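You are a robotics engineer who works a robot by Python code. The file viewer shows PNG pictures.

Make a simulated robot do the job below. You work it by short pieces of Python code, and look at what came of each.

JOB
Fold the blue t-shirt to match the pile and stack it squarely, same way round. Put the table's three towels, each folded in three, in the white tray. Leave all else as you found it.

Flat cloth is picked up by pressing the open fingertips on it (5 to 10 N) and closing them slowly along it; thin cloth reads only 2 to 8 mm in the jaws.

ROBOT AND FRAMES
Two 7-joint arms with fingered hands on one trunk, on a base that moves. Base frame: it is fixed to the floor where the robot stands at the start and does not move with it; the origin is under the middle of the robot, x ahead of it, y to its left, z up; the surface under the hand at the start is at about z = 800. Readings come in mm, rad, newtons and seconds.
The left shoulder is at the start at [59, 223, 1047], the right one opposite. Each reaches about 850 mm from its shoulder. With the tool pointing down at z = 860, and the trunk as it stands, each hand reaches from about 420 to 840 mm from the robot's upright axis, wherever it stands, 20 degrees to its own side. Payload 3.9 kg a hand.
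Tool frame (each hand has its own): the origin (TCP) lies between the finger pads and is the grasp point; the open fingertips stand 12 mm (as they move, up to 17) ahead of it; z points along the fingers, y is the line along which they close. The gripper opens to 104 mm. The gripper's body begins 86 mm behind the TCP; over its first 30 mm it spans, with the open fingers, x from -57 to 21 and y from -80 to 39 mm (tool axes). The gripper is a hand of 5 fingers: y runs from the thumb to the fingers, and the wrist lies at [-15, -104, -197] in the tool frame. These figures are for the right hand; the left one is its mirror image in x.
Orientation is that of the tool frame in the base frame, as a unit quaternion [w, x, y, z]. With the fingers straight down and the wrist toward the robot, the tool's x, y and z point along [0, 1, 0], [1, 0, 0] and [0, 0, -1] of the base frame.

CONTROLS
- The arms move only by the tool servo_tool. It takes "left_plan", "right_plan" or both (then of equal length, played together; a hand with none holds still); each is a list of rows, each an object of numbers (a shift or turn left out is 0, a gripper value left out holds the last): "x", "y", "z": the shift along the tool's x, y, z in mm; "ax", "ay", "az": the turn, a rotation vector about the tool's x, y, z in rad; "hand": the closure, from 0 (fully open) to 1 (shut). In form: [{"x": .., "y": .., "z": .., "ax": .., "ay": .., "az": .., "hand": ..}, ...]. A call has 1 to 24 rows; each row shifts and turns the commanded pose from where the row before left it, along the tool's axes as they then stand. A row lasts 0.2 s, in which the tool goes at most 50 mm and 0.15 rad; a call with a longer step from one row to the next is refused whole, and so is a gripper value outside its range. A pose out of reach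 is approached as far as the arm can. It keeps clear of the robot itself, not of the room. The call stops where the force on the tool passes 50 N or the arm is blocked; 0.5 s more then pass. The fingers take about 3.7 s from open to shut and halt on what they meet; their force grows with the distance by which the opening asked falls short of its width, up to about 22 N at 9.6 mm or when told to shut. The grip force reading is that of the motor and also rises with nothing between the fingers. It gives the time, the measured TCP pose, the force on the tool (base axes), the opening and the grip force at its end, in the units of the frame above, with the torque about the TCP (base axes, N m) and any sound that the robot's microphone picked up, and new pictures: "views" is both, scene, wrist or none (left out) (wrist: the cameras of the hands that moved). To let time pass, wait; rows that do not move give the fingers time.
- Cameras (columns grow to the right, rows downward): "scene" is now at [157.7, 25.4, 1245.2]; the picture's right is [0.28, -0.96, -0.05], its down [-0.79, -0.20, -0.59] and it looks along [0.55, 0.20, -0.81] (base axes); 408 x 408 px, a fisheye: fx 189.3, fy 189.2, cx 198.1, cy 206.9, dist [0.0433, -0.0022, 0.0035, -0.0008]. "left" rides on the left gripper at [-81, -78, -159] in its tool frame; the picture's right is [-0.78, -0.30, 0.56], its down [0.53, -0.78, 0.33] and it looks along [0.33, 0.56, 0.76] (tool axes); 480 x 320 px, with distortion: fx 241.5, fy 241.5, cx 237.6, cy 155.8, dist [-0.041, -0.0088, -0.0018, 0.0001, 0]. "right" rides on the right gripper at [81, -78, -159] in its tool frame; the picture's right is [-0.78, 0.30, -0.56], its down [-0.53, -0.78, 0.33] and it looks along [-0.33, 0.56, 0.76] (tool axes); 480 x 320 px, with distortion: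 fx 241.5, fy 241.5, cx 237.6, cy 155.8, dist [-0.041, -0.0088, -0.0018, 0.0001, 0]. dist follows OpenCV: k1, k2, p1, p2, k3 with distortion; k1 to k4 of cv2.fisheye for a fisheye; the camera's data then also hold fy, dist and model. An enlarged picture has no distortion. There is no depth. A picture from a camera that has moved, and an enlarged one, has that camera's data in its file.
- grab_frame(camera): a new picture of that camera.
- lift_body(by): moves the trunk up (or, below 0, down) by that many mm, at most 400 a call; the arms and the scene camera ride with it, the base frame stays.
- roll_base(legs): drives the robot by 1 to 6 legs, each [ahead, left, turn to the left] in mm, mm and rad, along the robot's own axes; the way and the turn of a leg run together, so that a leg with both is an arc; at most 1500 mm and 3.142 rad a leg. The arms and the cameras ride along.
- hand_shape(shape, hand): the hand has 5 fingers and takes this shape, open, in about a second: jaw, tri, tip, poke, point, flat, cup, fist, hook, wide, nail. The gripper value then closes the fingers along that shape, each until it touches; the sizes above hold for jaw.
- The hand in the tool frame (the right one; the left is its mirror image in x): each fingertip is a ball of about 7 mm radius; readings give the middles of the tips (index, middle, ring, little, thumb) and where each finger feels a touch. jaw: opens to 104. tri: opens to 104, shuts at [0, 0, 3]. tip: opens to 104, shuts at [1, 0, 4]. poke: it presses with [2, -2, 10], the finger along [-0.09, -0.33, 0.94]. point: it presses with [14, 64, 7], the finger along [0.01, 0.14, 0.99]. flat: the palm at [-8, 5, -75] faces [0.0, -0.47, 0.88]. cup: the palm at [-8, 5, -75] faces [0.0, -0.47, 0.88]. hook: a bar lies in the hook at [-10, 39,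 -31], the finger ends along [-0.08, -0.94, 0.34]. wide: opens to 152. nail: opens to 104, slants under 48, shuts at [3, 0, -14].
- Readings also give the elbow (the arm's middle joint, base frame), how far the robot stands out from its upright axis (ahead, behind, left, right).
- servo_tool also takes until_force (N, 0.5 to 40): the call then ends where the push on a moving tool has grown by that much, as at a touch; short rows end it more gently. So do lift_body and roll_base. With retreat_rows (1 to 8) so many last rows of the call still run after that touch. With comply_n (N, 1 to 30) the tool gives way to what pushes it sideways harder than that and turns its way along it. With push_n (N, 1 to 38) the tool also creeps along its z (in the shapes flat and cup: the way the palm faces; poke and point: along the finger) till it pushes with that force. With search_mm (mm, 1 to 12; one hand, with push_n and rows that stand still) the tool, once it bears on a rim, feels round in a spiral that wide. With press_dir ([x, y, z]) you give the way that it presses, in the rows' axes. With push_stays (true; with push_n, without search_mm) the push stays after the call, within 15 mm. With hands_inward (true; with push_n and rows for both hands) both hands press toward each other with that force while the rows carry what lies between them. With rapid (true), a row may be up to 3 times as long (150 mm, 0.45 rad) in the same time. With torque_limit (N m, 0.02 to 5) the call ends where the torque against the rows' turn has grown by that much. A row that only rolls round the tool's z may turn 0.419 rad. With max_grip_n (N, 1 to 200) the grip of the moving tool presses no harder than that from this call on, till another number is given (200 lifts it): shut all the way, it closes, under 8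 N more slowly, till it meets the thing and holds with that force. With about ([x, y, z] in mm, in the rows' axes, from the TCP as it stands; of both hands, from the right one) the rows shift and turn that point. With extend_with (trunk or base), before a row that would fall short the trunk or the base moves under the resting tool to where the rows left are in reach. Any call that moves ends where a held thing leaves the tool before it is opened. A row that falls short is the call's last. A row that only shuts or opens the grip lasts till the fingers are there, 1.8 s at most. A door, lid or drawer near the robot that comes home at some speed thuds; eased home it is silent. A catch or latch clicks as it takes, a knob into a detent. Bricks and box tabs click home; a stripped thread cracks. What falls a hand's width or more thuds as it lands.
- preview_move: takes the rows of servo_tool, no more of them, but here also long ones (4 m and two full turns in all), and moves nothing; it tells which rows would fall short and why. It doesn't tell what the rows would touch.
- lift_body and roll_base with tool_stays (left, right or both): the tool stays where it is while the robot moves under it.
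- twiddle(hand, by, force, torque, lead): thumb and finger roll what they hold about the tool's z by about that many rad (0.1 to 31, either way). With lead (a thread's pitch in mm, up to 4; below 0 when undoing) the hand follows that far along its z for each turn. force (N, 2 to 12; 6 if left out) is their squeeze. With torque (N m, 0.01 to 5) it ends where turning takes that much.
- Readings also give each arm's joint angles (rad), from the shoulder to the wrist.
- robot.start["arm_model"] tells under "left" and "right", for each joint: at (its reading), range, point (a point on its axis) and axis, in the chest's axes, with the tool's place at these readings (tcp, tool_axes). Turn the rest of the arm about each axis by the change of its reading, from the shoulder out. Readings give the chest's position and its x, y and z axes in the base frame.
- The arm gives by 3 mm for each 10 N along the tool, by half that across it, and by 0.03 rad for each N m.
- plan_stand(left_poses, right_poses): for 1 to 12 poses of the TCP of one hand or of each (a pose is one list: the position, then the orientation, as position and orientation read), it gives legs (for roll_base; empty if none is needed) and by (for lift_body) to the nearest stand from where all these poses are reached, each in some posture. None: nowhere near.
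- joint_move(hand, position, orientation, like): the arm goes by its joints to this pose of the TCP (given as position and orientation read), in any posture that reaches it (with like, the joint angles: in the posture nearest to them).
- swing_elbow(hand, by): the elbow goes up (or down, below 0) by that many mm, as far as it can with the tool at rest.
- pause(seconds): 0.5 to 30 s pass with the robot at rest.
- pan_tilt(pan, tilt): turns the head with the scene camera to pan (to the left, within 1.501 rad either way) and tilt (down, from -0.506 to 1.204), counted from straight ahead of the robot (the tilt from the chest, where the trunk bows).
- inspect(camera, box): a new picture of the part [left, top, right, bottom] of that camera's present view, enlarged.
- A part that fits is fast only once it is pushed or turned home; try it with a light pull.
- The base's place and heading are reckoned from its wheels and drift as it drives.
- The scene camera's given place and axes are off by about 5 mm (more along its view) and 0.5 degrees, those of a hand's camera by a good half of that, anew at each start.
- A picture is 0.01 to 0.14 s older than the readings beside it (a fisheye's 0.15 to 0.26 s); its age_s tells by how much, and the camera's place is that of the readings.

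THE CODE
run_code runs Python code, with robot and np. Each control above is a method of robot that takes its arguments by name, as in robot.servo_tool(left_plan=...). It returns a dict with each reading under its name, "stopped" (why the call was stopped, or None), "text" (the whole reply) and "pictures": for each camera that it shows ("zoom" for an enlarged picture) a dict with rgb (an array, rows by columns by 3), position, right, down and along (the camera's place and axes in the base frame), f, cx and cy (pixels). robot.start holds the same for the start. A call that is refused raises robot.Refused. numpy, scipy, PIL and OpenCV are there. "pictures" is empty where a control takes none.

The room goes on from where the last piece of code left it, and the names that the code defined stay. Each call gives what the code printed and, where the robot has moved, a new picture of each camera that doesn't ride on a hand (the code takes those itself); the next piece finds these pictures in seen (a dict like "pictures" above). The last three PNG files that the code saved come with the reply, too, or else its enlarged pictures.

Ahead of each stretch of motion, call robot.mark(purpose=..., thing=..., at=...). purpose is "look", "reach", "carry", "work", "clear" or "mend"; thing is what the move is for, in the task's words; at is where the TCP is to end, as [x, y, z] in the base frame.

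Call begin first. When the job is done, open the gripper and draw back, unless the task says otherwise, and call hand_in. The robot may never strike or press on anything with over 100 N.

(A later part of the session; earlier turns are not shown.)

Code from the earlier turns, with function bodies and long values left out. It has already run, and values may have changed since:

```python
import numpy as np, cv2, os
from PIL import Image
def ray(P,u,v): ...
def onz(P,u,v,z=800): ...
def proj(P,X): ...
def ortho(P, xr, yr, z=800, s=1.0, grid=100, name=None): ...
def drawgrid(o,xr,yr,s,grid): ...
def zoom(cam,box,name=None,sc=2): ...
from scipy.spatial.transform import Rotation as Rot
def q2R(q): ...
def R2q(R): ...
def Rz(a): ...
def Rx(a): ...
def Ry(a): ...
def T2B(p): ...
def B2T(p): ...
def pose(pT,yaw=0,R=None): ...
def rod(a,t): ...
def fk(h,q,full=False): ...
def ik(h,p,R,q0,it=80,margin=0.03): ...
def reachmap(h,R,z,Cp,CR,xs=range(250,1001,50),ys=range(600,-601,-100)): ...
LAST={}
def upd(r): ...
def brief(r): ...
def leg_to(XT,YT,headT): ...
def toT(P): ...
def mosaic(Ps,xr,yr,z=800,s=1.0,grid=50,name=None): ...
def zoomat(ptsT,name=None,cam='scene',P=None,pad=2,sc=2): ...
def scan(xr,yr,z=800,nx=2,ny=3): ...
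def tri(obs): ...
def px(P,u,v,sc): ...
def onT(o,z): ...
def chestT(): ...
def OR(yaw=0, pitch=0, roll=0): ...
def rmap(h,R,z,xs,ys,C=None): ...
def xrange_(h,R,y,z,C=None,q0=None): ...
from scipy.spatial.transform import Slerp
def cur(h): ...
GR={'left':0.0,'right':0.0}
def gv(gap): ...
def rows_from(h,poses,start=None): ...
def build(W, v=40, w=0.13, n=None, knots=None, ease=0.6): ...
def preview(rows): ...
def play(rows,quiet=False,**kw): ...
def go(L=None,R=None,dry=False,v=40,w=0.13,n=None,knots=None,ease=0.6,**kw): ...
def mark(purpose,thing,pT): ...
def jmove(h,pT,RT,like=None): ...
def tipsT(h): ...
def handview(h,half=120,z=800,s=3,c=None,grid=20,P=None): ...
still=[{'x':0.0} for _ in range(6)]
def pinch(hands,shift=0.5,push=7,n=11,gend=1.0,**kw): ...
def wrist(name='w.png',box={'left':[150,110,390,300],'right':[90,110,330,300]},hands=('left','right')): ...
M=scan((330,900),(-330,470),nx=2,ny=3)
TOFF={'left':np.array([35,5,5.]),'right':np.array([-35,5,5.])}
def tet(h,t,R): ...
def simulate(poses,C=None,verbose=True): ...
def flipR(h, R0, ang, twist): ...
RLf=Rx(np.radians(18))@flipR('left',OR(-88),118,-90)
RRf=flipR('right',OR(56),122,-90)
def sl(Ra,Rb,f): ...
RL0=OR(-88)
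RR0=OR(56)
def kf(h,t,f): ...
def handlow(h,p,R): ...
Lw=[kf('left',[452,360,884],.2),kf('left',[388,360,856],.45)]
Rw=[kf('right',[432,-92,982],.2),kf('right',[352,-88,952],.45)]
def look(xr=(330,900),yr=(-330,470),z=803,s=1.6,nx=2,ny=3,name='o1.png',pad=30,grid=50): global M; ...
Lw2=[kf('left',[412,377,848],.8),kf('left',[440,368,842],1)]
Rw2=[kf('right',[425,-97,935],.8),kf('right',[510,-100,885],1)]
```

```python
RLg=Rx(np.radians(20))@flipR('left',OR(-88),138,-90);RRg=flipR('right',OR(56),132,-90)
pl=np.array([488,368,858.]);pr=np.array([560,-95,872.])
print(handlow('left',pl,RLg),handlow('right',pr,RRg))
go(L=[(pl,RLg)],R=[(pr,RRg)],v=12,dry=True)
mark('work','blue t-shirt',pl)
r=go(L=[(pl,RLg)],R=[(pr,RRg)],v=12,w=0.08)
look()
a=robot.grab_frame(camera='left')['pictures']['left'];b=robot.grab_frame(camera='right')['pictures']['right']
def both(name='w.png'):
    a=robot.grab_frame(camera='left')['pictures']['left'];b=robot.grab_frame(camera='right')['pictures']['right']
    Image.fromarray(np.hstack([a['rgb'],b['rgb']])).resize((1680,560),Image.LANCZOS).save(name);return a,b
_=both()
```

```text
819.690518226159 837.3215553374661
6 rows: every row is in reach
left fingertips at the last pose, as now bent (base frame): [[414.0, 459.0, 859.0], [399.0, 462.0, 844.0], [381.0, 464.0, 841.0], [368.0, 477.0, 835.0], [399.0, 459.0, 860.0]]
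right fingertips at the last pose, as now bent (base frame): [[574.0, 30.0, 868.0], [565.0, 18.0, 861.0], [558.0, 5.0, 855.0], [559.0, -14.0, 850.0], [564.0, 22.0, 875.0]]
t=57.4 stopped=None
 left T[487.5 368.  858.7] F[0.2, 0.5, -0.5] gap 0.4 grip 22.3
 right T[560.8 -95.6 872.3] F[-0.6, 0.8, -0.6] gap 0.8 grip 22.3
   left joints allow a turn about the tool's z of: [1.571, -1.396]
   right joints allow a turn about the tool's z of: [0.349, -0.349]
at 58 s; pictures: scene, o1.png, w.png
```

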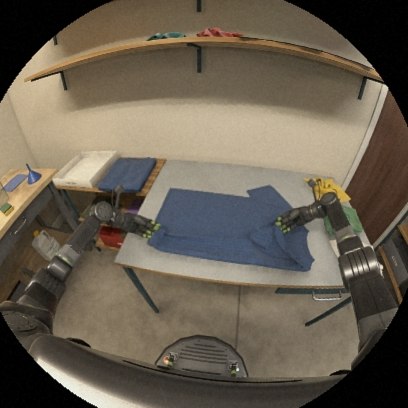

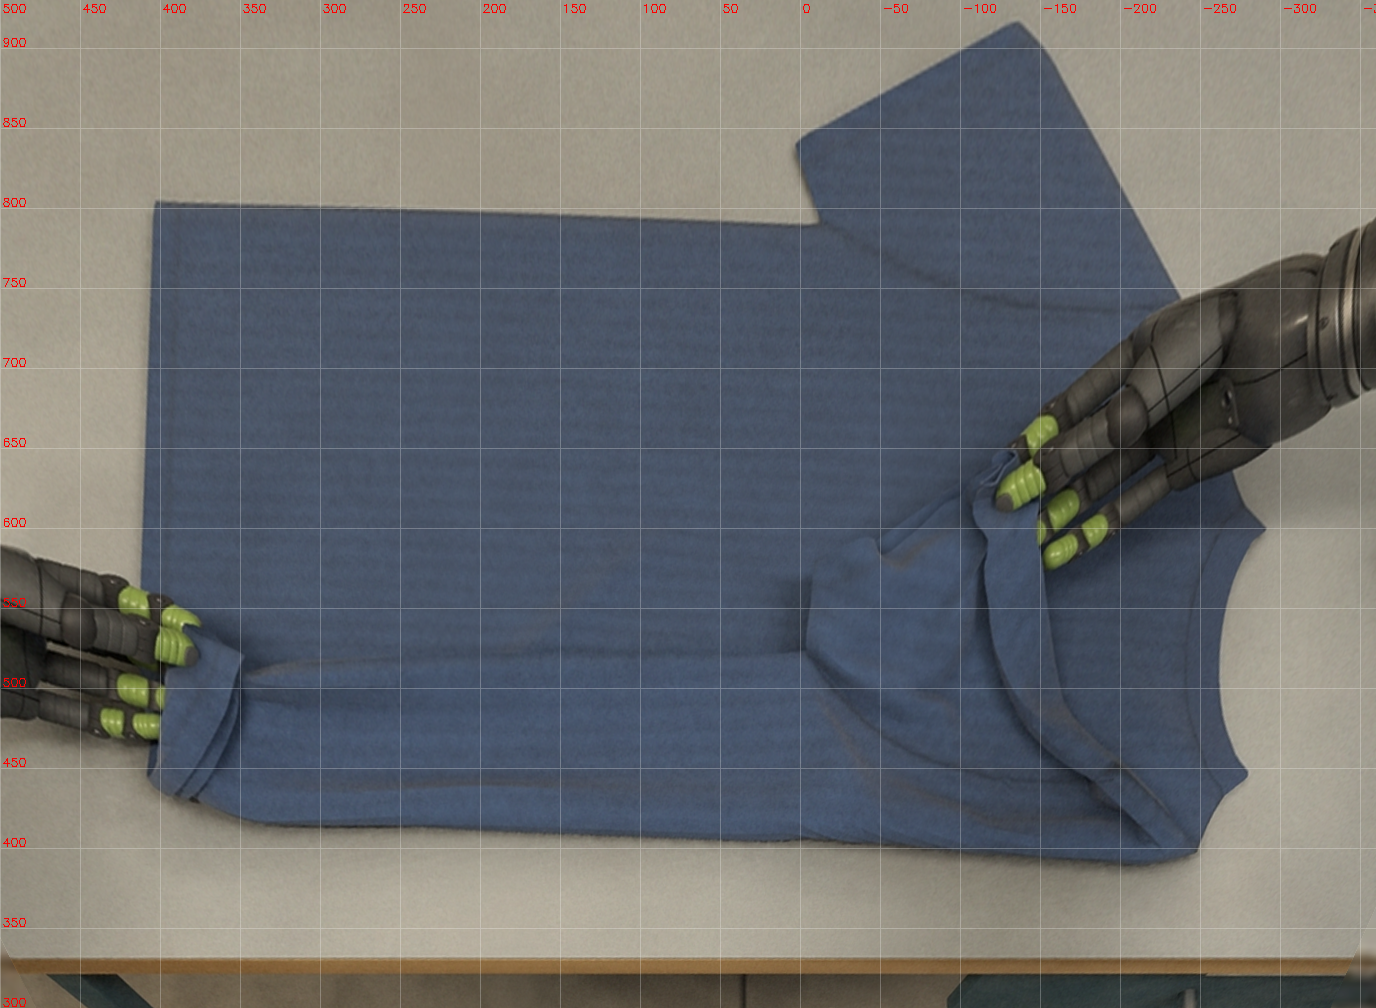

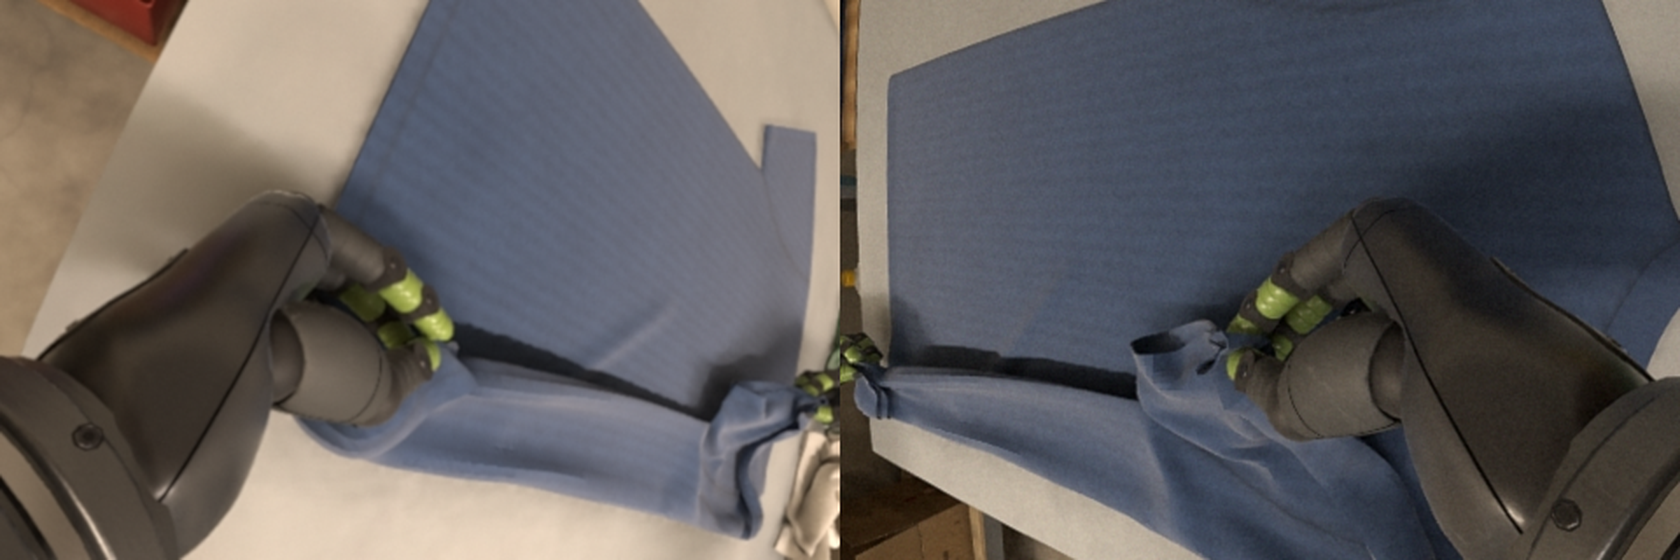

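```python
pl,Rl=cur('left');pr,Rr=cur('right')
l1=pl-Rl[:,1]*12;r1=pr-Rr[:,1]*12
mark('clear','blue t-shirt',l1+[25,80,35])
r=go(L=[(l1,None,gv(35)),(l1+[18,55,10],None,gv(45)),(l1+[25,80,45],None,gv(45))],R=[(r1,None,gv(35)),(r1+[22,-45,12],None,gv(45)),(r1+[10,-70,55],None,gv(45))],v=18)
look()
_=both()
```

```text
t=60.9 stopped=None
 left T[492.5 406.8 873.1] F[0.0, 0.6, -0.6] gap 42.9 grip 0.0
 right T[ 568.2 -124.   887.9] F[-0.7, 0.7, -0.3] gap 40.3 grip 0.0
   right hand out of reach, approached as far as the arm can: row 11 (row 11: the arm is stretched; short by 5.0 mm and 0.0 rad)
   left joints allow a turn about the tool's z of: [1.571, -1.222]
   right joints allow a turn about the tool's z of: [0.0, -0.175]
at 61 s; pictures: scene, o1.png, w.png
```

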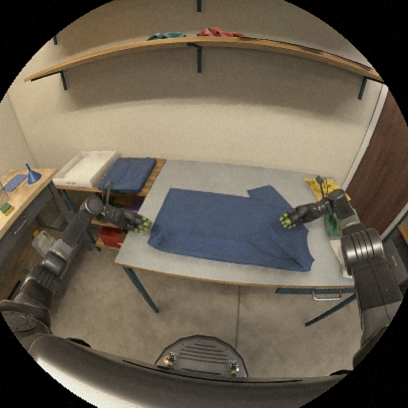

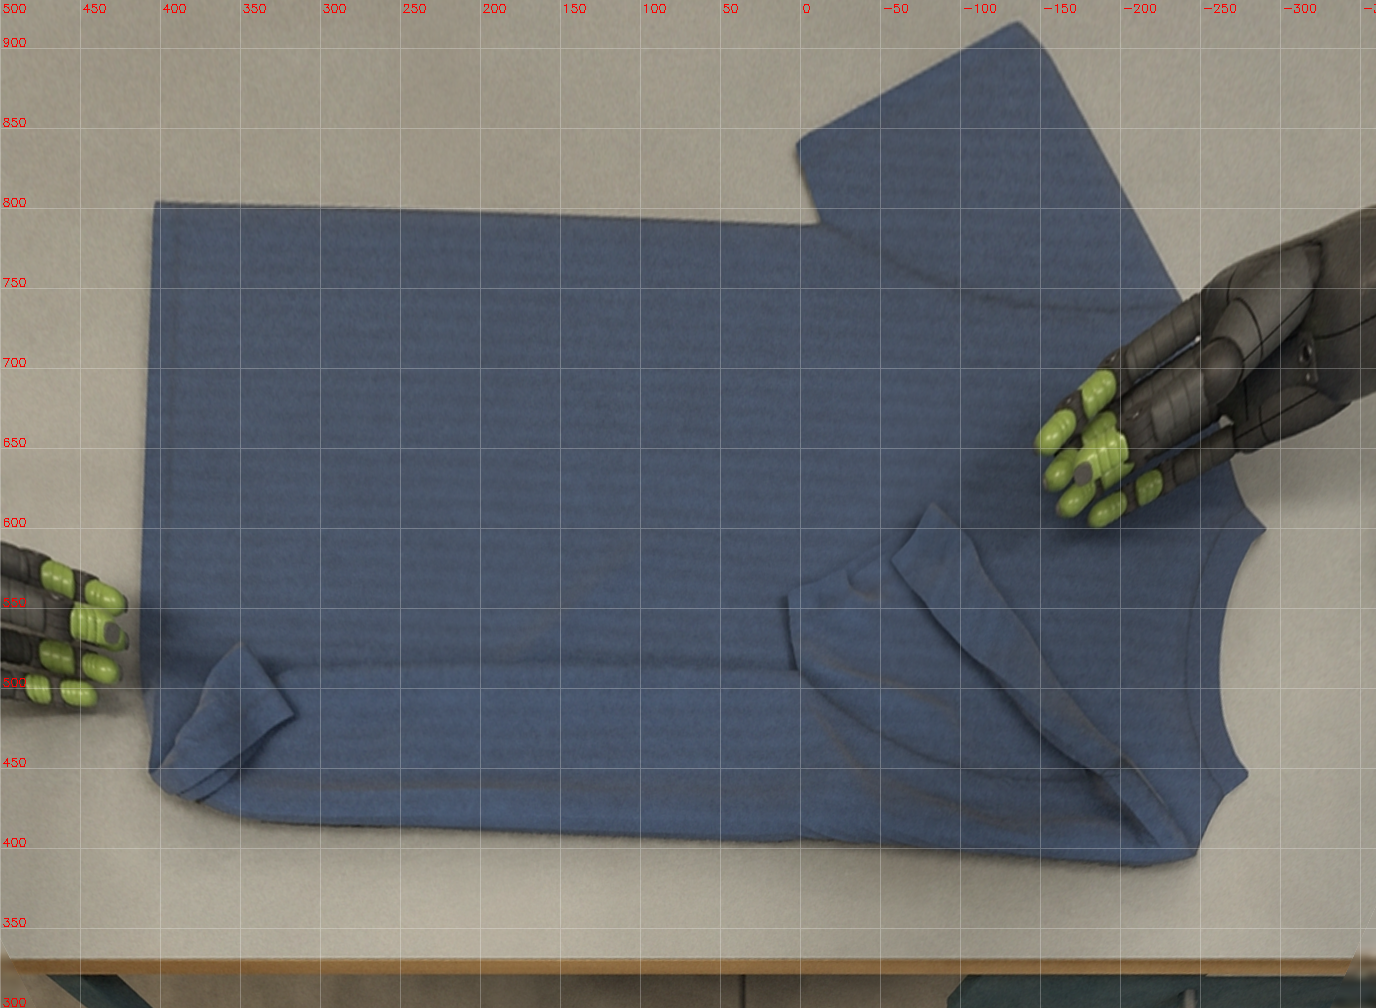

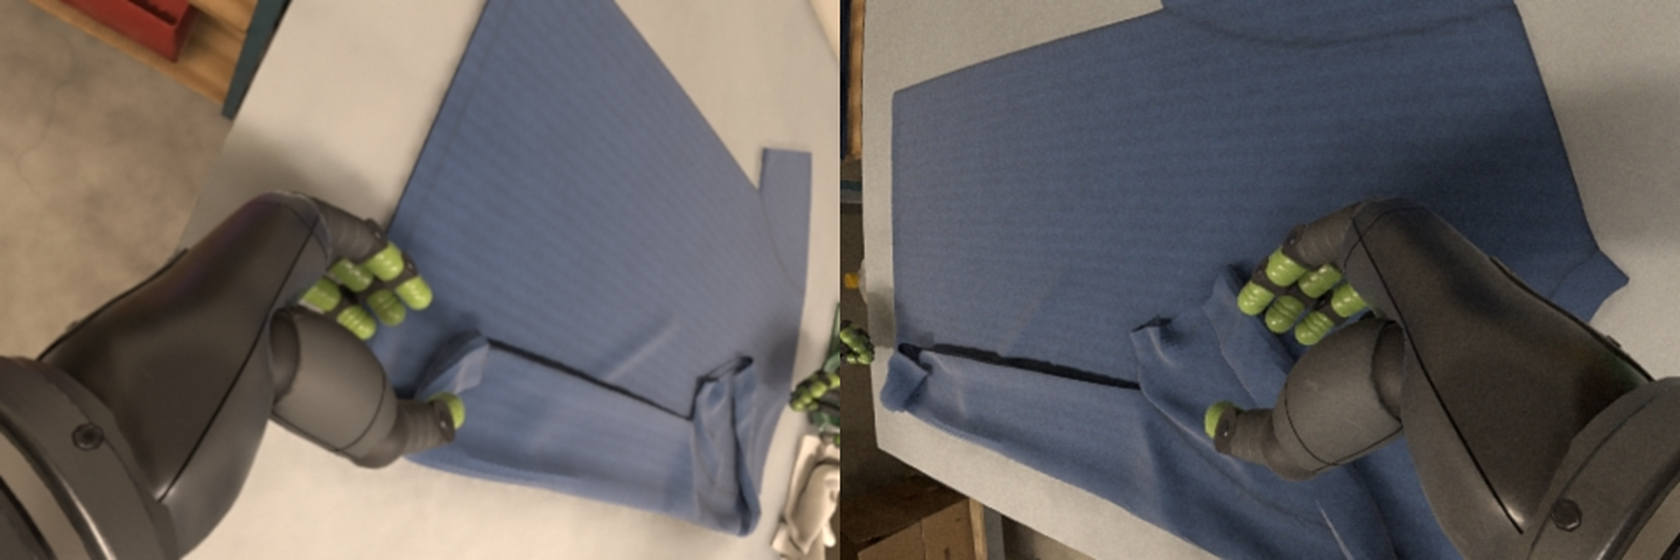

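```python
mark('reach','blue t-shirt',[794,375,812])
t0=LAST['clock']
r=brief(robot.roll_base(legs=[leg_to(205,120,0)]));print(r['clock']-t0,r['robot x, y, heading'],r['stands out'])
r=brief(robot.hand_shape(shape='tip',hand='left'));r=brief(robot.hand_shape(shape='tip',hand='right'))
GR['left']=GR['right']=0.0
print(r['left_fingertips'],r['right_fingertips'])
print(chestT()[0])
for yaw in (30,45,60,75,90):
    print(yaw,'L',[xrange_('left',OR(-yaw,p),378,812) for p in(0,-20,-50)],'R',[xrange_('right',OR(yaw,p),-125,812) for p in(0,-20,-50)])
look(xr=(350,950))
```

```text
t=63.3 stopped=None
 left T[730.4 399.  872.8] F[-0.3, 0.7, -0.5] gap 42.9 grip 0.1
 right T[ 804.7 -131.6  886.9] F[-0.9, 0.8, -0.8] gap 40.3 grip 0.1
2.3999999999999986 [172.5, 157.6, 0.206] [670.0, 350.0, 520.0, 480.0]
t=64.2 stopped=None
 left T[729.6 399.3 873.4] F[0.1, 1.0, -0.8] gap 98.4 grip 0.1
 right T[ 804.1 -131.7  887.6] F[-0.7, 0.4, -0.5] gap 40.3 grip 0.1
t=65.1 stopped=None
 left T[729.6 399.4 873.4] F[0.0, 1.0, -0.8] gap 99.2 grip 0.2
 right T[ 804.1 -131.7  887.5] F[-0.7, 0.6, -0.5] gap 91.6 grip 0.1
[[0.1, 57.6, 1.7], [9.2, -3.9, -46.8], [24.2, -6.8, -55.8], [36.7, -9.8, -61.7], [-0.2, -59.8, 0.7]] [[-0.7, 58.3, 3.2], [-9.1, -2.5, -41.6], [-24.9, -6.9, -53.4], [-35.9, -8.6, -57.8], [-0.1, -58.0, 2.2]]
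[ 178.80959143  118.16826991 1209.1       ]
30 L [(390, 890, 0), (290, 930, 0), (270, 930, 0)] R [(410, 890, 0), (310, 930, 0), (270, 950, 0)]
45 L [(350, 850, 0), (270, 910, 0), (270, 930, 0)] R [(370, 870, 0), (270, 910, 0), (270, 930, 0)]
60 L [(270, 830, 0), (270, 890, 0), (270, 930, 0)] R [(330, 830, 0), (270, 890, 0), (270, 930, 0)]
75 L [(270, 810, 0), (270, 870, 0), (270, 910, 0)] R [(290, 810, 0), (270, 870, 0), (270, 930, 0)]
90 L [(270, 770, 0), (270, 850, 0), (270, 910, 0)] R [(270, 790, 0), (270, 850, 0), (270, 910, -20)]
at 71 s; pictures: scene, o1.png
```

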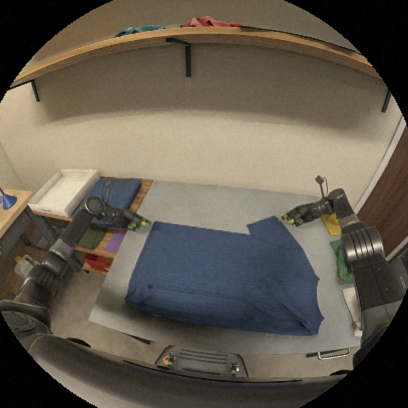

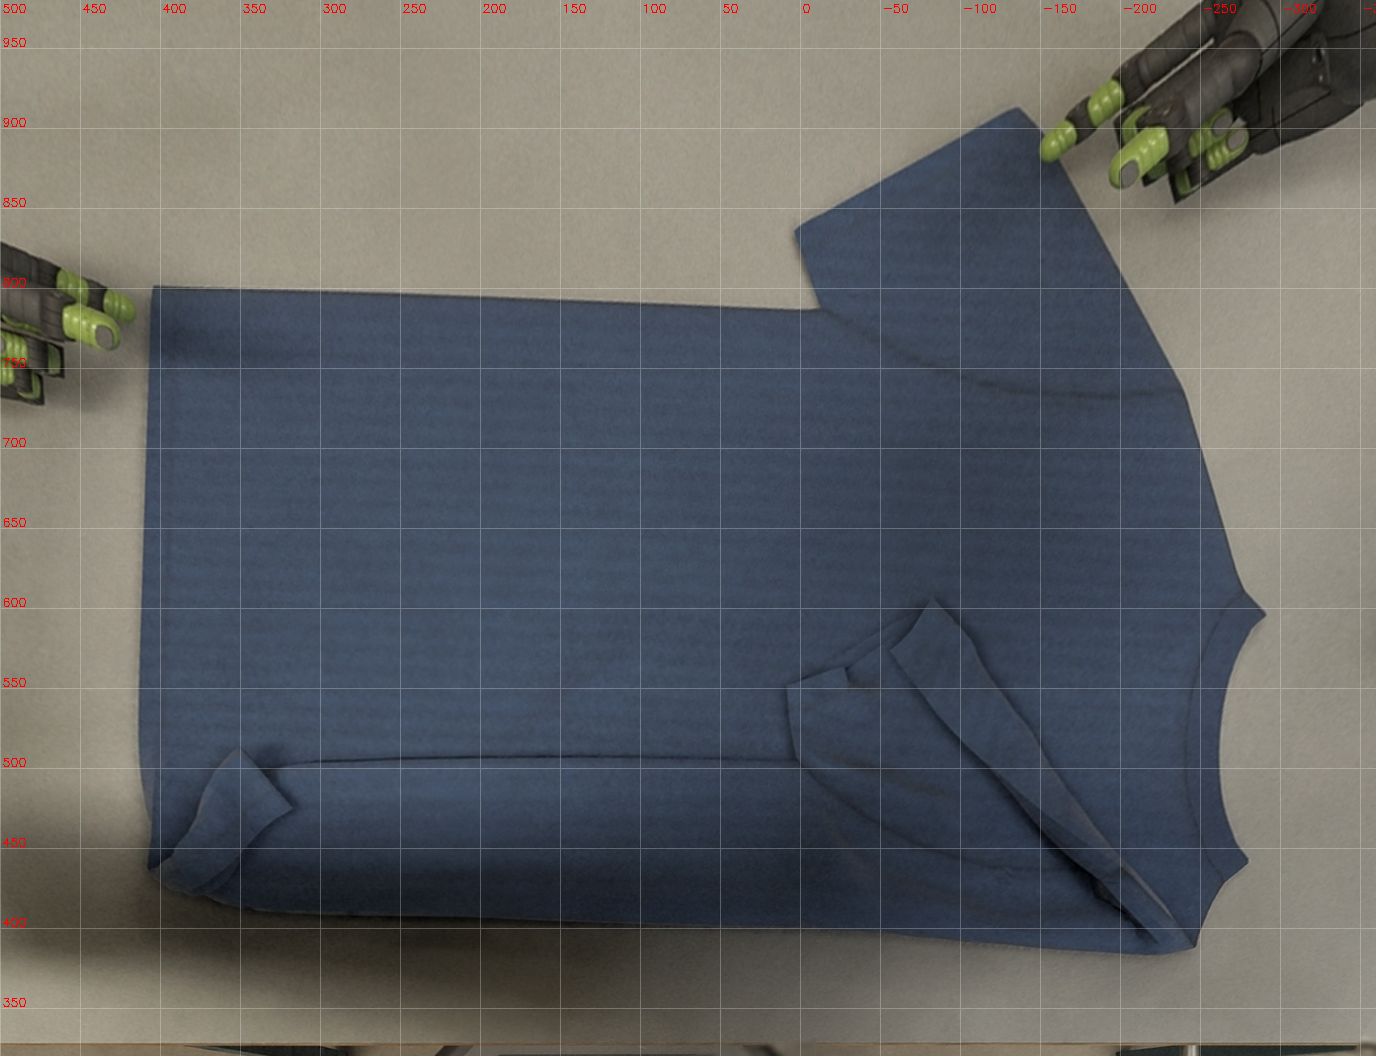

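```python
def OT(h,yaw,tilt):
    # yaw (deg), then lean about the closing axis; tilt>0: wrist leans to the index/camera side
    s=1 if h=='right' else -1
    return OR(yaw)@Ry(np.radians(-s*tilt))
print(OT('right',78,25)[:,2],OT('left',-88,15)[:,2])
RLa=OT('left',-88,15);RRa=OT('right',78,25)
Lw=[([765,395,885],sl(cur('left')[1],RLa,.6),gv(50)),([790,375,845],RLa,gv(28))];Rw=[([840,-130,895],sl(cur('right')[1],RRa,.6),gv(50)),([884,-127,845],RRa,gv(25))]
go(L=Lw,R=Rw,dry=True)
rows,poses,_=build({'left':Lw,'right':Rw});simulate(poses)
```

```text
[ 0.41338304 -0.08786728 -0.90630779] [ 0.25866138  0.00903265 -0.96592583]
24 rows: every row is in reach
left fingertips at the last pose, as now bent (base frame): [[710.0, 473.0, 843.0], [691.0, 532.0, 893.0], [703.0, 538.0, 906.0], [713.0, 542.0, 914.0], [682.0, 587.0, 844.0]]
right fingertips at the last pose, as now bent (base frame): [[891.0, 116.0, 843.0], [878.0, 54.0, 892.0], [890.0, 51.0, 906.0], [897.0, 50.0, 917.0], [891.0, -1.0, 843.0]]
left max err 0.3 0.001 min elbow z 1011 min wrist z 1010 end elbow [ 448.  499. 1039.] end wrist [ 750.  478. 1039.] q [ 0.9   0.54 -0.63  0.97  1.43 -1.31 -1.58]
right max err 1.1 0.003 min elbow z 1065 min wrist z 1030 end elbow [ 493. -211. 1065.] end wrist [ 794. -215. 1030.] q [ 1.06  0.36 -0.66  0.61  1.36 -1.03 -1.68]
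at 74 s; pictures: scene
```

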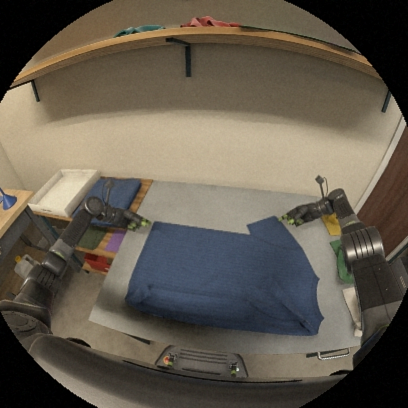

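```python
r=go(L=Lw,R=Rw)
print(r['left_fingertips'],r['right_fingertips'])
def handview(h,half=120,z=803,s=3,c=None,grid=20,P=None,tips=(0,4)):
    P=P or robot.grab_frame(camera=h)['pictures'][h];p,R=cur(h);c=p if c is None else c
    xr=(round(c[0]-half),round(c[0]+half));yr=(round(c[1]-half),round(c[1]+half))
    o=drawgrid(mosaic([P],xr,yr,z,s,None),xr,yr,s,grid)
    for t in tipsT(h)[list(tips)]: cv2.circle(o,(int((yr[1]-t[1])*s),int((xr[1]-t[0])*s)),int(7*s),(255,0,255),1)
    return o
def hv(name='o1.png',hands=('left','right'),**kw): Image.fromarray(np.hstack([handview(h,**kw) for h in hands])).save(name)
hv(half=90,s=4)
```

```text
t=81.1 stopped=None
 left T[790.4 374.8 844.9] F[-0.2, 0.0, 0.5] gap 26.2 grip 0.0
 right T[ 884.1 -126.3  845.2] F[-0.3, -0.2, 0.3] gap 20.5 grip 0.0
   left joints allow a turn about the tool's z of: [0.873, -4.363]
   right joints allow a turn about the tool's z of: [3.142, -0.175]
[[-0.2, 21.2, 3.7], [9.2, -3.9, -46.8], [24.2, -6.8, -55.8], [35.2, -8.4, -61.7], [-0.4, -22.2, 3.7]] [[0.0, 19.6, 4.8], [-9.2, -4.4, -46.6], [-24.8, -7.0, -55.5], [-36.9, -8.4, -62.2], [-0.1, -20.1, 2.8]]
at 81 s; pictures: scene, o1.png
```

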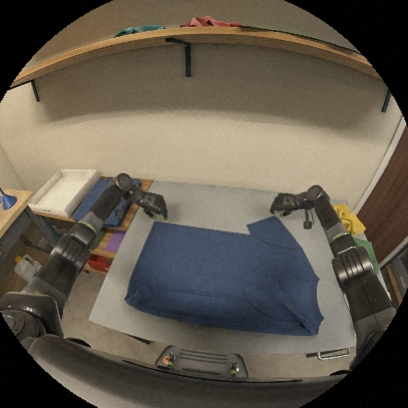

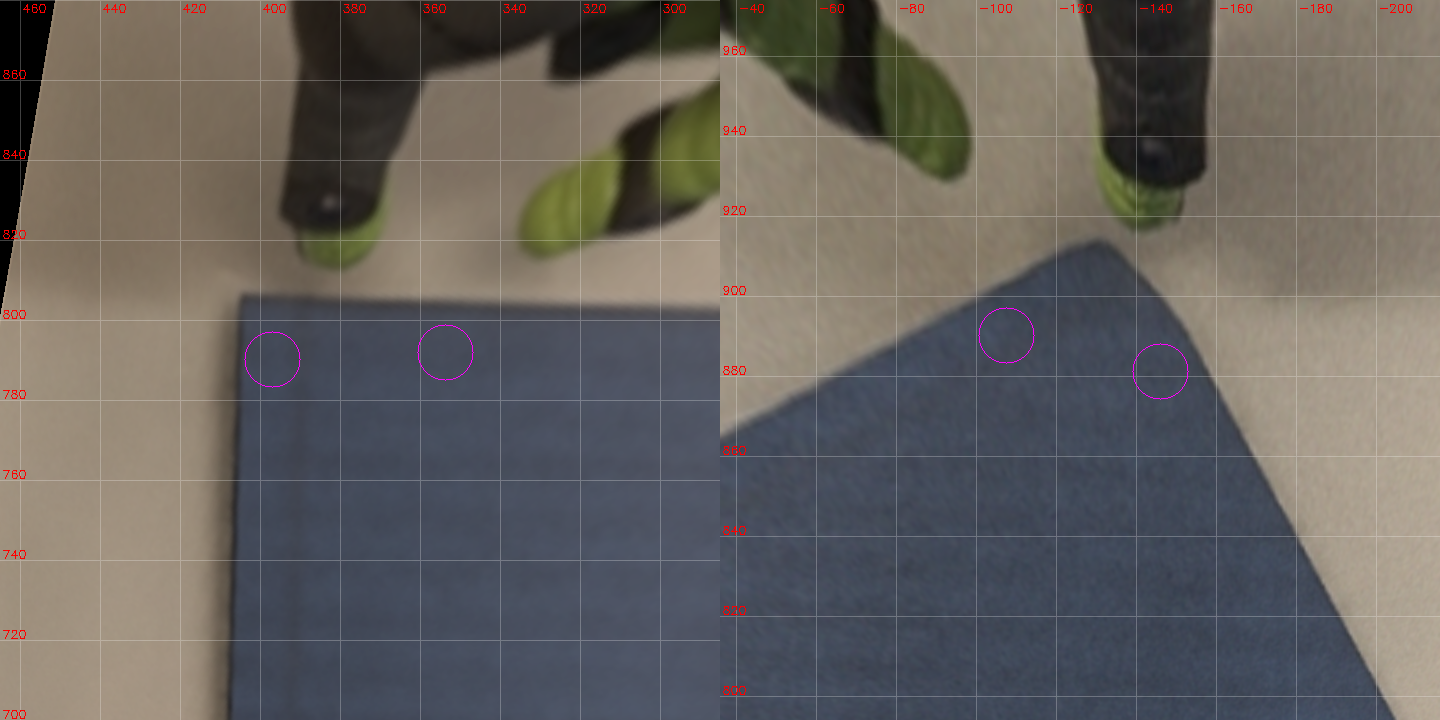

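```python
mark('reach','blue t-shirt',[794,373,812])
RRa2=RRa@Rx(-0.035)
r=go(L=[([792,373,819],RLa)],R=[([882,-126,819],RRa2)],v=15,quiet=True)
r=brief(robot.servo_tool(left_plan=still[:5],right_plan=still[:5],push_n=6))
def cop(h):
    F=B2T(LAST[h+'_wrist_force']);t=B2T(LAST[h+'_ft_torque'])*1000;p,R=cur(h)
    return np.round(R.T@(np.cross(F,t)/(F@F)),1)
print(cop('left'),cop('right'),r['left_fingertips'][0],r['left_fingertips'][4],r['right_fingertips'][0],r['right_fingertips'][4])
r=pinch(['left','right'],push=6,n=8)
wrist()
```

```text
t=83.7 stopped=None
 left T[794.6 372.5 813.2] F[-1.4, 0.5, 5.2] gap 27.0 grip 0.1
 right T[ 885.3 -126.6  812.3] F[-1.5, -0.6, 4.1] gap 25.5 grip 0.0
   right_touch: [-, -, -, -, [3.1, -24.9, 11.9]]
   left joints allow a turn about the tool's z of: [0.524, -4.014]
   right joints allow a turn about the tool's z of: [2.967, 0.0]
[-4.9  4.8 -0.9] [-6.9 -2.9  0.9] [1.2, 20.7, 4.1] [-0.4, -22.2, 3.7] [0.0, 19.6, 4.8] [-0.4, -21.4, 1.7]
t=86.5 stopped=stopped in row 10 (right hand): the held thing left the tool; the commanded pose is now the measured one
 left T[796.  361.1 812.8] F[-0.4, 0.1, 3.0] gap 6.5 grip 21.6
 right T[ 890.6 -114.8  811. ] F[-0.7, -2.0, 6.6] gap 0.0 grip 0.1
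   left joints allow a turn about the tool's z of: [0.524, -4.014]
   right joints allow a turn about the tool's z of: [2.793, 0.0]
   stopped in row 10 (right hand): the held thing left the tool; the commanded pose is now the measured one
at 87 s; pictures: scene, w.png
```

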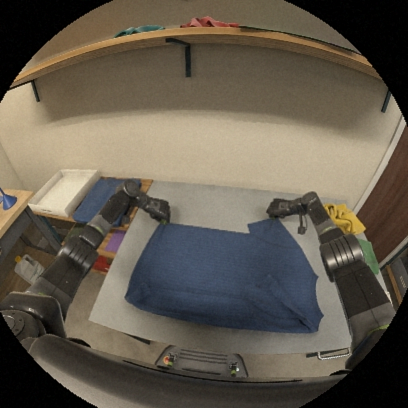

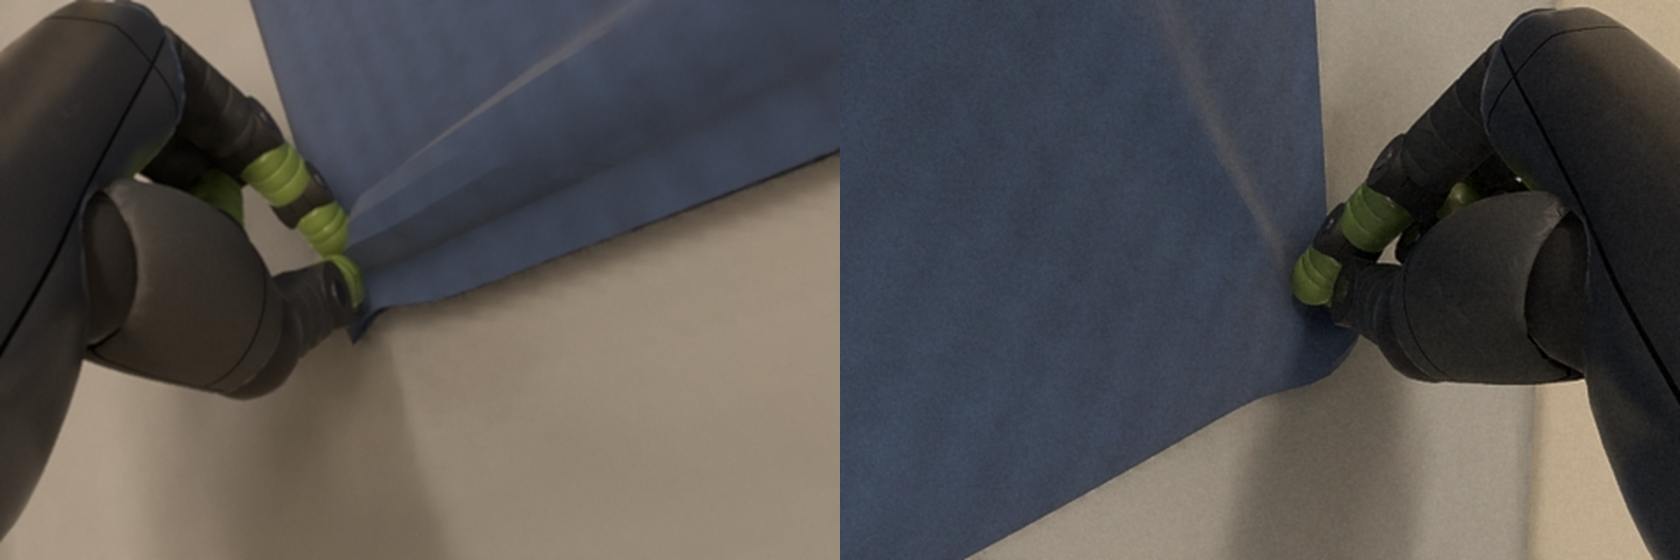

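```python
print(LAST['right_fingertips'],LAST['left_fingertips'])
mark('mend','blue t-shirt',[884,-127,812])
RRb=OT('right',76,20)
r=go(R=[([888,-116,826],None,gv(12)),([882,-125,845],RRb,gv(30))],v=15,quiet=True)
r=brief(robot.hand_shape(shape='tri',hand='right'));GR['right']=0.0
r=go(R=[([880,-126,835],RRb,gv(32))],quiet=False,ease=0)
print(r['right_fingertips'])
hv(half=90,s=4,tips=(0,1,4))
```

```text
[[3.0, -5.3, 1.5], [-8.0, -4.4, -47.3], [-25.5, -7.6, -55.4], [-35.5, -8.1, -62.4], [-7.6, -1.3, 1.7]] [[-2.2, 5.9, 2.4], [7.8, -2.1, -58.5], [25.5, -4.8, -66.5], [37.1, -6.2, -70.4], [2.5, -6.7, 0.9]]
t=89.1 stopped=None
 left T[796.3 361.2 813. ] F[-0.5, 0.5, 3.4] gap 4.9 grip 22.1
 right T[ 881.2 -125.3  842.5] F[-0.3, -0.4, -0.1] gap 95.4 grip 0.1
t=94.8 stopped=None
 left T[796.3 361.2 813. ] F[-0.4, 0.5, 3.4] gap 4.9 grip 22.1
 right T[ 880.5 -125.8  834.1] F[-0.2, -0.5, 0.2] gap 33.8 grip 0.0
   right joints allow a turn about the tool's z of: [2.793, 0.0]
[[7.7, 23.0, 4.4], [-8.5, 23.4, 3.5], [-24.8, -7.1, -54.5], [-35.5, -8.1, -62.4], [-0.6, -24.1, 2.8]]
at 95 s; pictures: scene, o1.png
```

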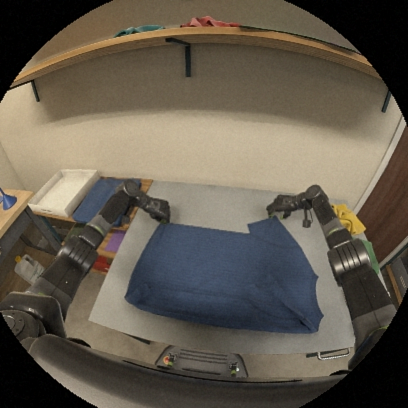

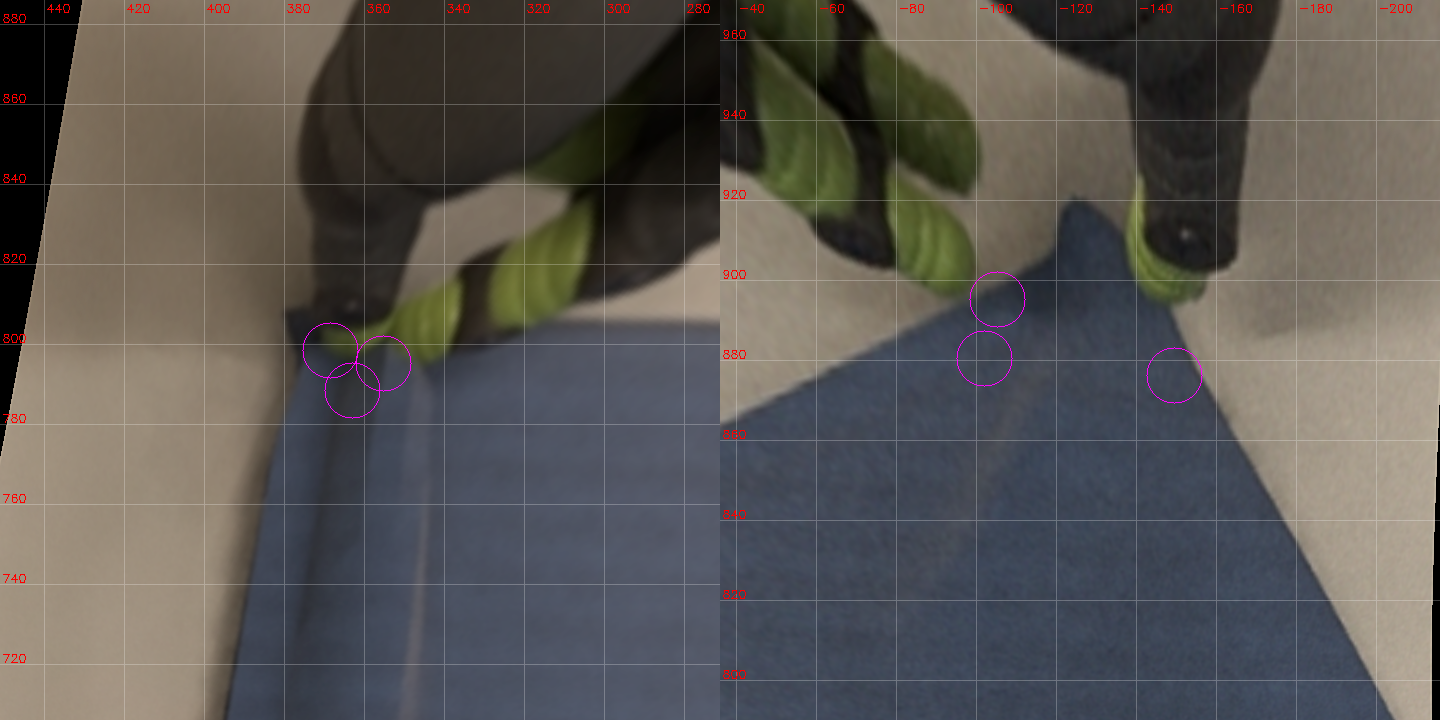

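```python
r=go(R=[([874,-122,819],RRb)],v=15,quiet=True)
r=brief(robot.servo_tool(right_plan=still[:5],push_n=7))
print(cop('right'))
r=pinch(['right'],push=7,n=9)
print(r['right_fingertips'])
wrist()
```

```text
t=96.7 stopped=None
 left T[795.9 361.3 813. ] F[-0.1, 0.3, 3.1] gap 4.9 grip 22.0
 right T[ 876.7 -121.6  815.6] F[-1.1, -0.2, 7.2] gap 32.3 grip 0.1
   right joints allow a turn about the tool's z of: [2.793, 0.0]
[ 6.1 27.5 -2.2]
t=99.4 stopped=stopped in row 11 (right hand): the held thing left the tool; the commanded pose is now the measured one
 left T[796.1 361.3 813.4] F[0.0, -0.1, 2.3] gap 4.9 grip 22.1
 right T[ 883.  -109.1  815.7] F[-0.1, 0.1, 4.2] gap 0.0 grip 0.0
   right_touch: [[9.9, 2.3, 7.8], -, -, -, -]
   right joints allow a turn about the tool's z of: [2.793, 0.0]
   stopped in row 11 (right hand): the held thing left the tool; the commanded pose is now the measured one
[[8.7, 4.2, 4.1], [-8.5, 2.4, 4.7], [-25.3, -6.6, -55.2], [-35.5, -8.1, -62.4], [1.2, -5.6, 2.9]]
at 99 s; pictures: scene, w.png
```

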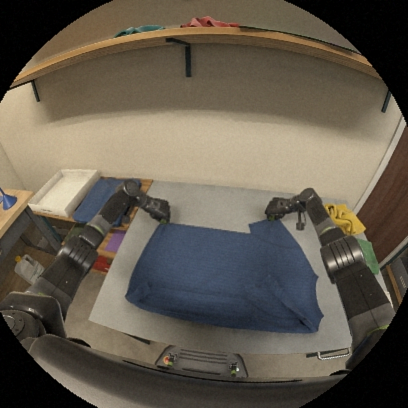

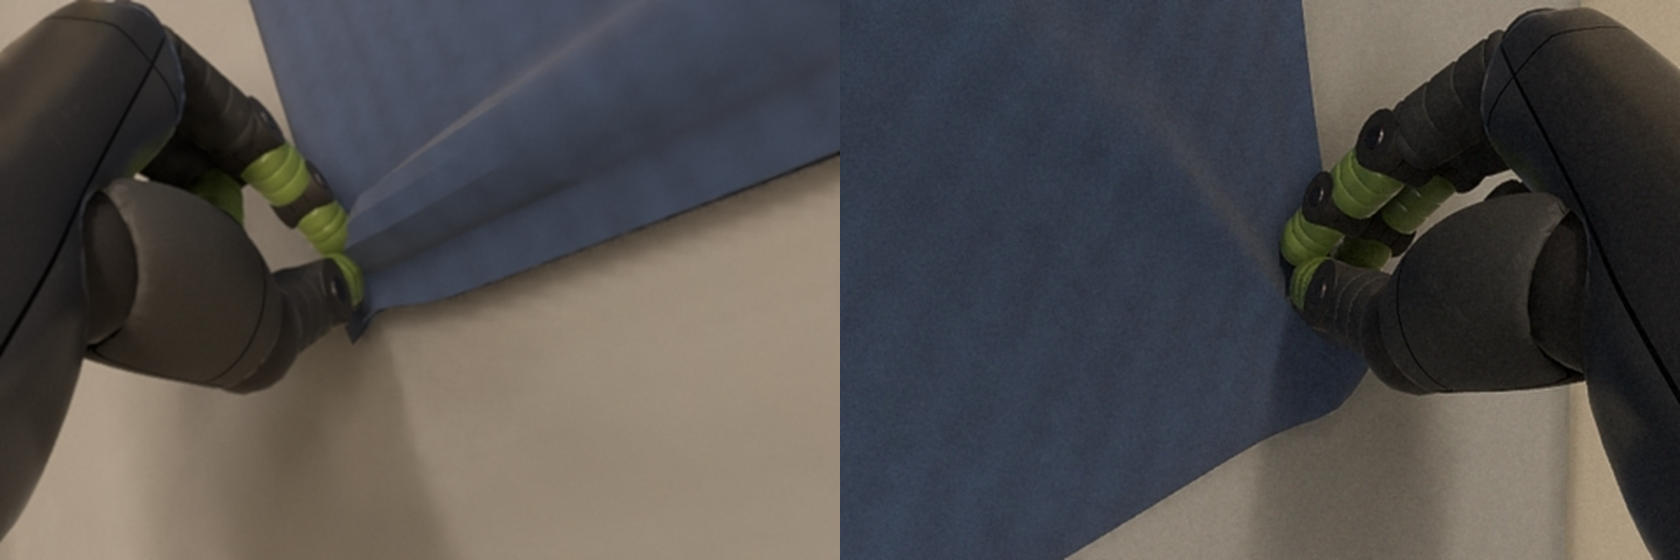

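```python
def level(h,R,tips=None,bias=0.0):
    t=np.array(tips if tips is not None else LAST[h+'_fingertips'])
    for _ in range(3):
        w=t@R.T;f=w[:3][np.argmin(w[:3,2])];d=f-w[4];dz=d[2]-bias
        ax=np.cross([0,0,1.],[d[0],d[1],0]);L=np.linalg.norm(ax)
        R=Rot.from_rotvec(ax/L*dz/L).as_matrix()@R
    return R
mark('mend','blue t-shirt',[874,-124,812])
RRc=OT('right',62,13)
r=go(R=[([881,-112,828],None,gv(10)),([873,-124,832],RRc,gv(36))],v=15,quiet=True)
r=brief(robot.servo_tool(right_plan=still[:1]))
RRc=level('right',RRc);print(np.round(RRc[:,1],3),np.round(np.array(LAST['right_fingertips'])@RRc.T,1))
hv(half=90,s=4,tips=(0,1,4),hands=('right',))
```

```text
t=102.0 stopped=None
 left T[796.2 361.1 813.4] F[-0.2, 0.3, 2.2] gap 4.9 grip 22.1
 right T[ 871.4 -124.6  830.1] F[-0.2, -0.2, -0.1] gap 33.4 grip 0.0
   right joints allow a turn about the tool's z of: [2.443, -0.175]
[0.469 0.882 0.048] [[  6.4  25.8  -4.3]
 [ 19.4  19.1  -0.6]
 [  6.2 -14.5  58.9]
 [ 13.2 -19.9  68.2]
 [-12.  -22.7  -4.3]]
at 102 s; pictures: scene, o1.png
```

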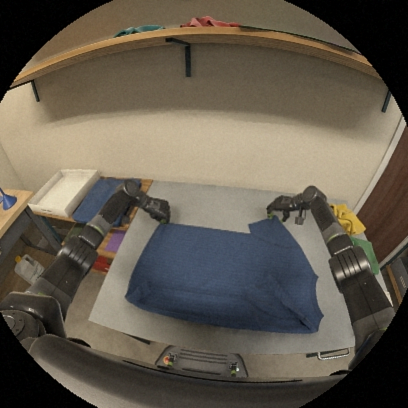

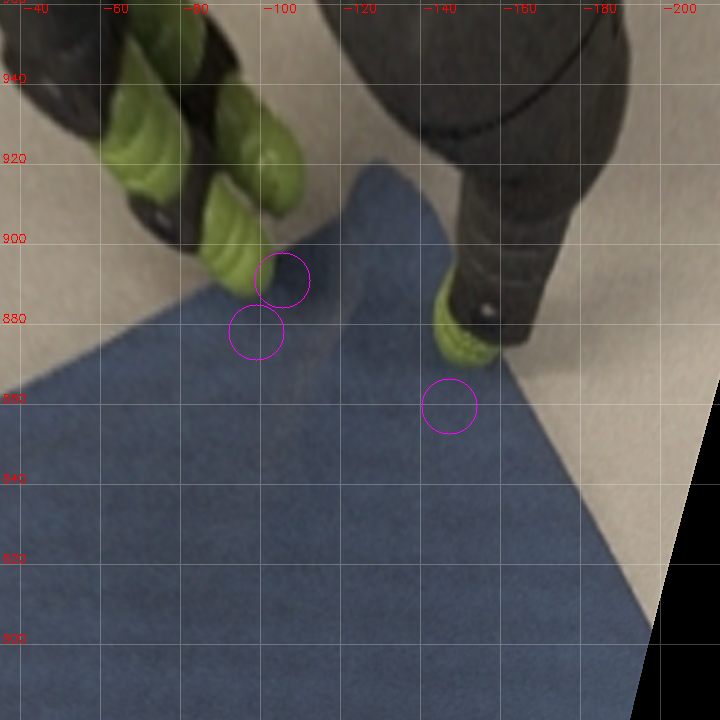

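```python
r=go(R=[([873,-127,819],RRc)],v=15,quiet=True)
r=brief(robot.servo_tool(right_plan=still[:5],push_n=8))
c=cop('right');print(c)
if abs(c[1])<14:
    r=pinch(['right'],push=8,n=10,shift=0.35)
    print(r['right_fingertips'])
wrist()
```

```text
t=104.5 stopped=None
 left T[795.8 361.3 813.6] F[0.1, 0.3, 1.8] gap 4.9 grip 22.2
 right T[ 876.1 -126.5  814.1] F[-1.9, -1.0, 7.1] gap 36.1 grip 0.0
   right joints allow a turn about the tool's z of: [2.443, 0.0]
[ -5.3 -21.7   3.5]
at 104 s; pictures: scene, w.png
```

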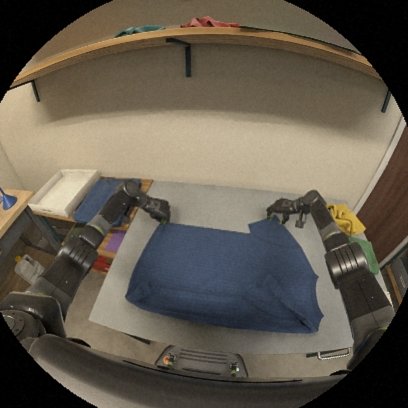

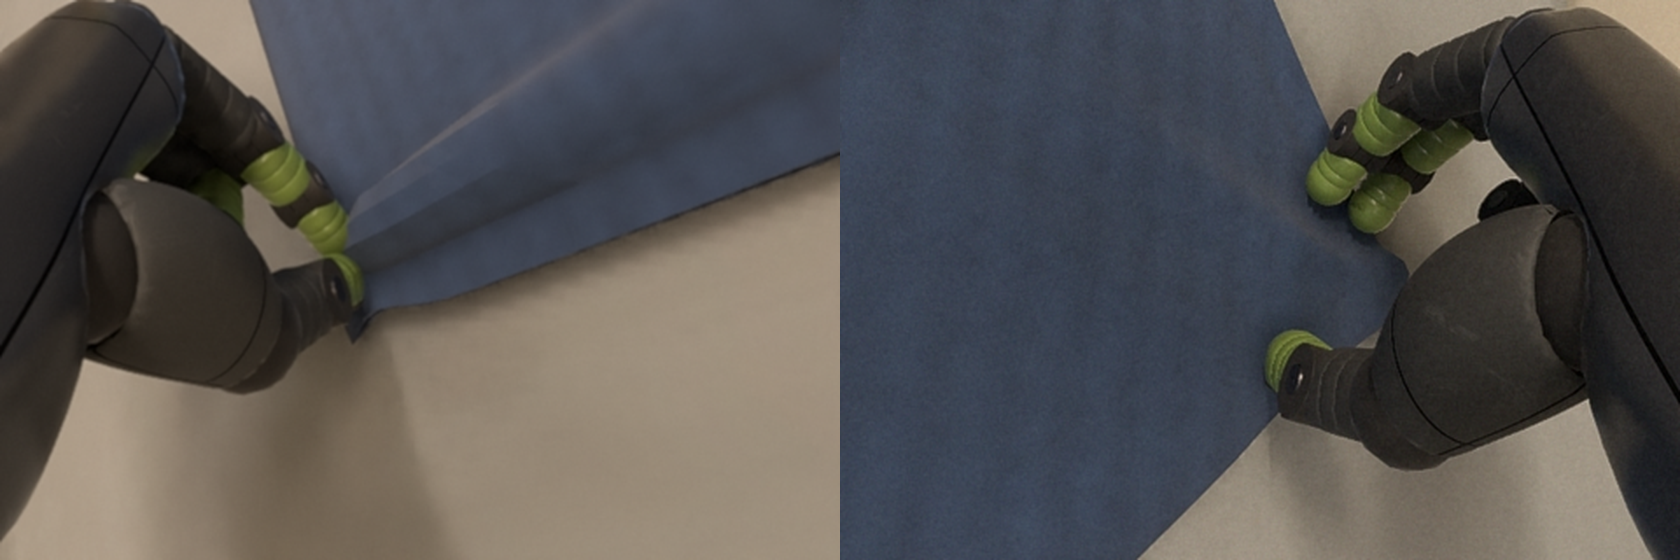

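```python
r=brief(robot.servo_tool(right_plan=[dict(ax=0.01),dict(ax=0.01),dict(x=0.0)],push_n=8));print(cop('right'))
r=pinch(['right'],push=8,n=10,shift=0.45)
print(r['right_fingertips'])
wrist()
```

```text
t=105.2 stopped=None
 left T[795.7 361.4 813.6] F[0.3, 0.2, 1.9] gap 4.9 grip 22.1
 right T[ 876.5 -126.4  813.6] F[-1.7, -1.0, 8.8] gap 36.9 grip 0.1
   right joints allow a turn about the tool's z of: [2.443, 0.0]
[ -1.3 -16.9   2.3]
t=108.2 stopped=None
 left T[796.  361.1 813.6] F[0.0, 0.0, 2.1] gap 4.9 grip 21.7
 right T[ 885.4 -114.2  812.7] F[-0.1, -1.7, 8.8] gap 7.2 grip 22.3
   right_touch: [[12.7, 7.3, 10.9], -, -, -, -]
   right joints allow a turn about the tool's z of: [2.269, 0.0]
[[9.9, 8.0, 2.6], [-8.0, 8.4, 4.3], [-25.1, -4.8, -65.9], [-36.1, -6.0, -70.7], [2.3, -7.2, 1.0]]
at 108 s; pictures: scene, w.png
```

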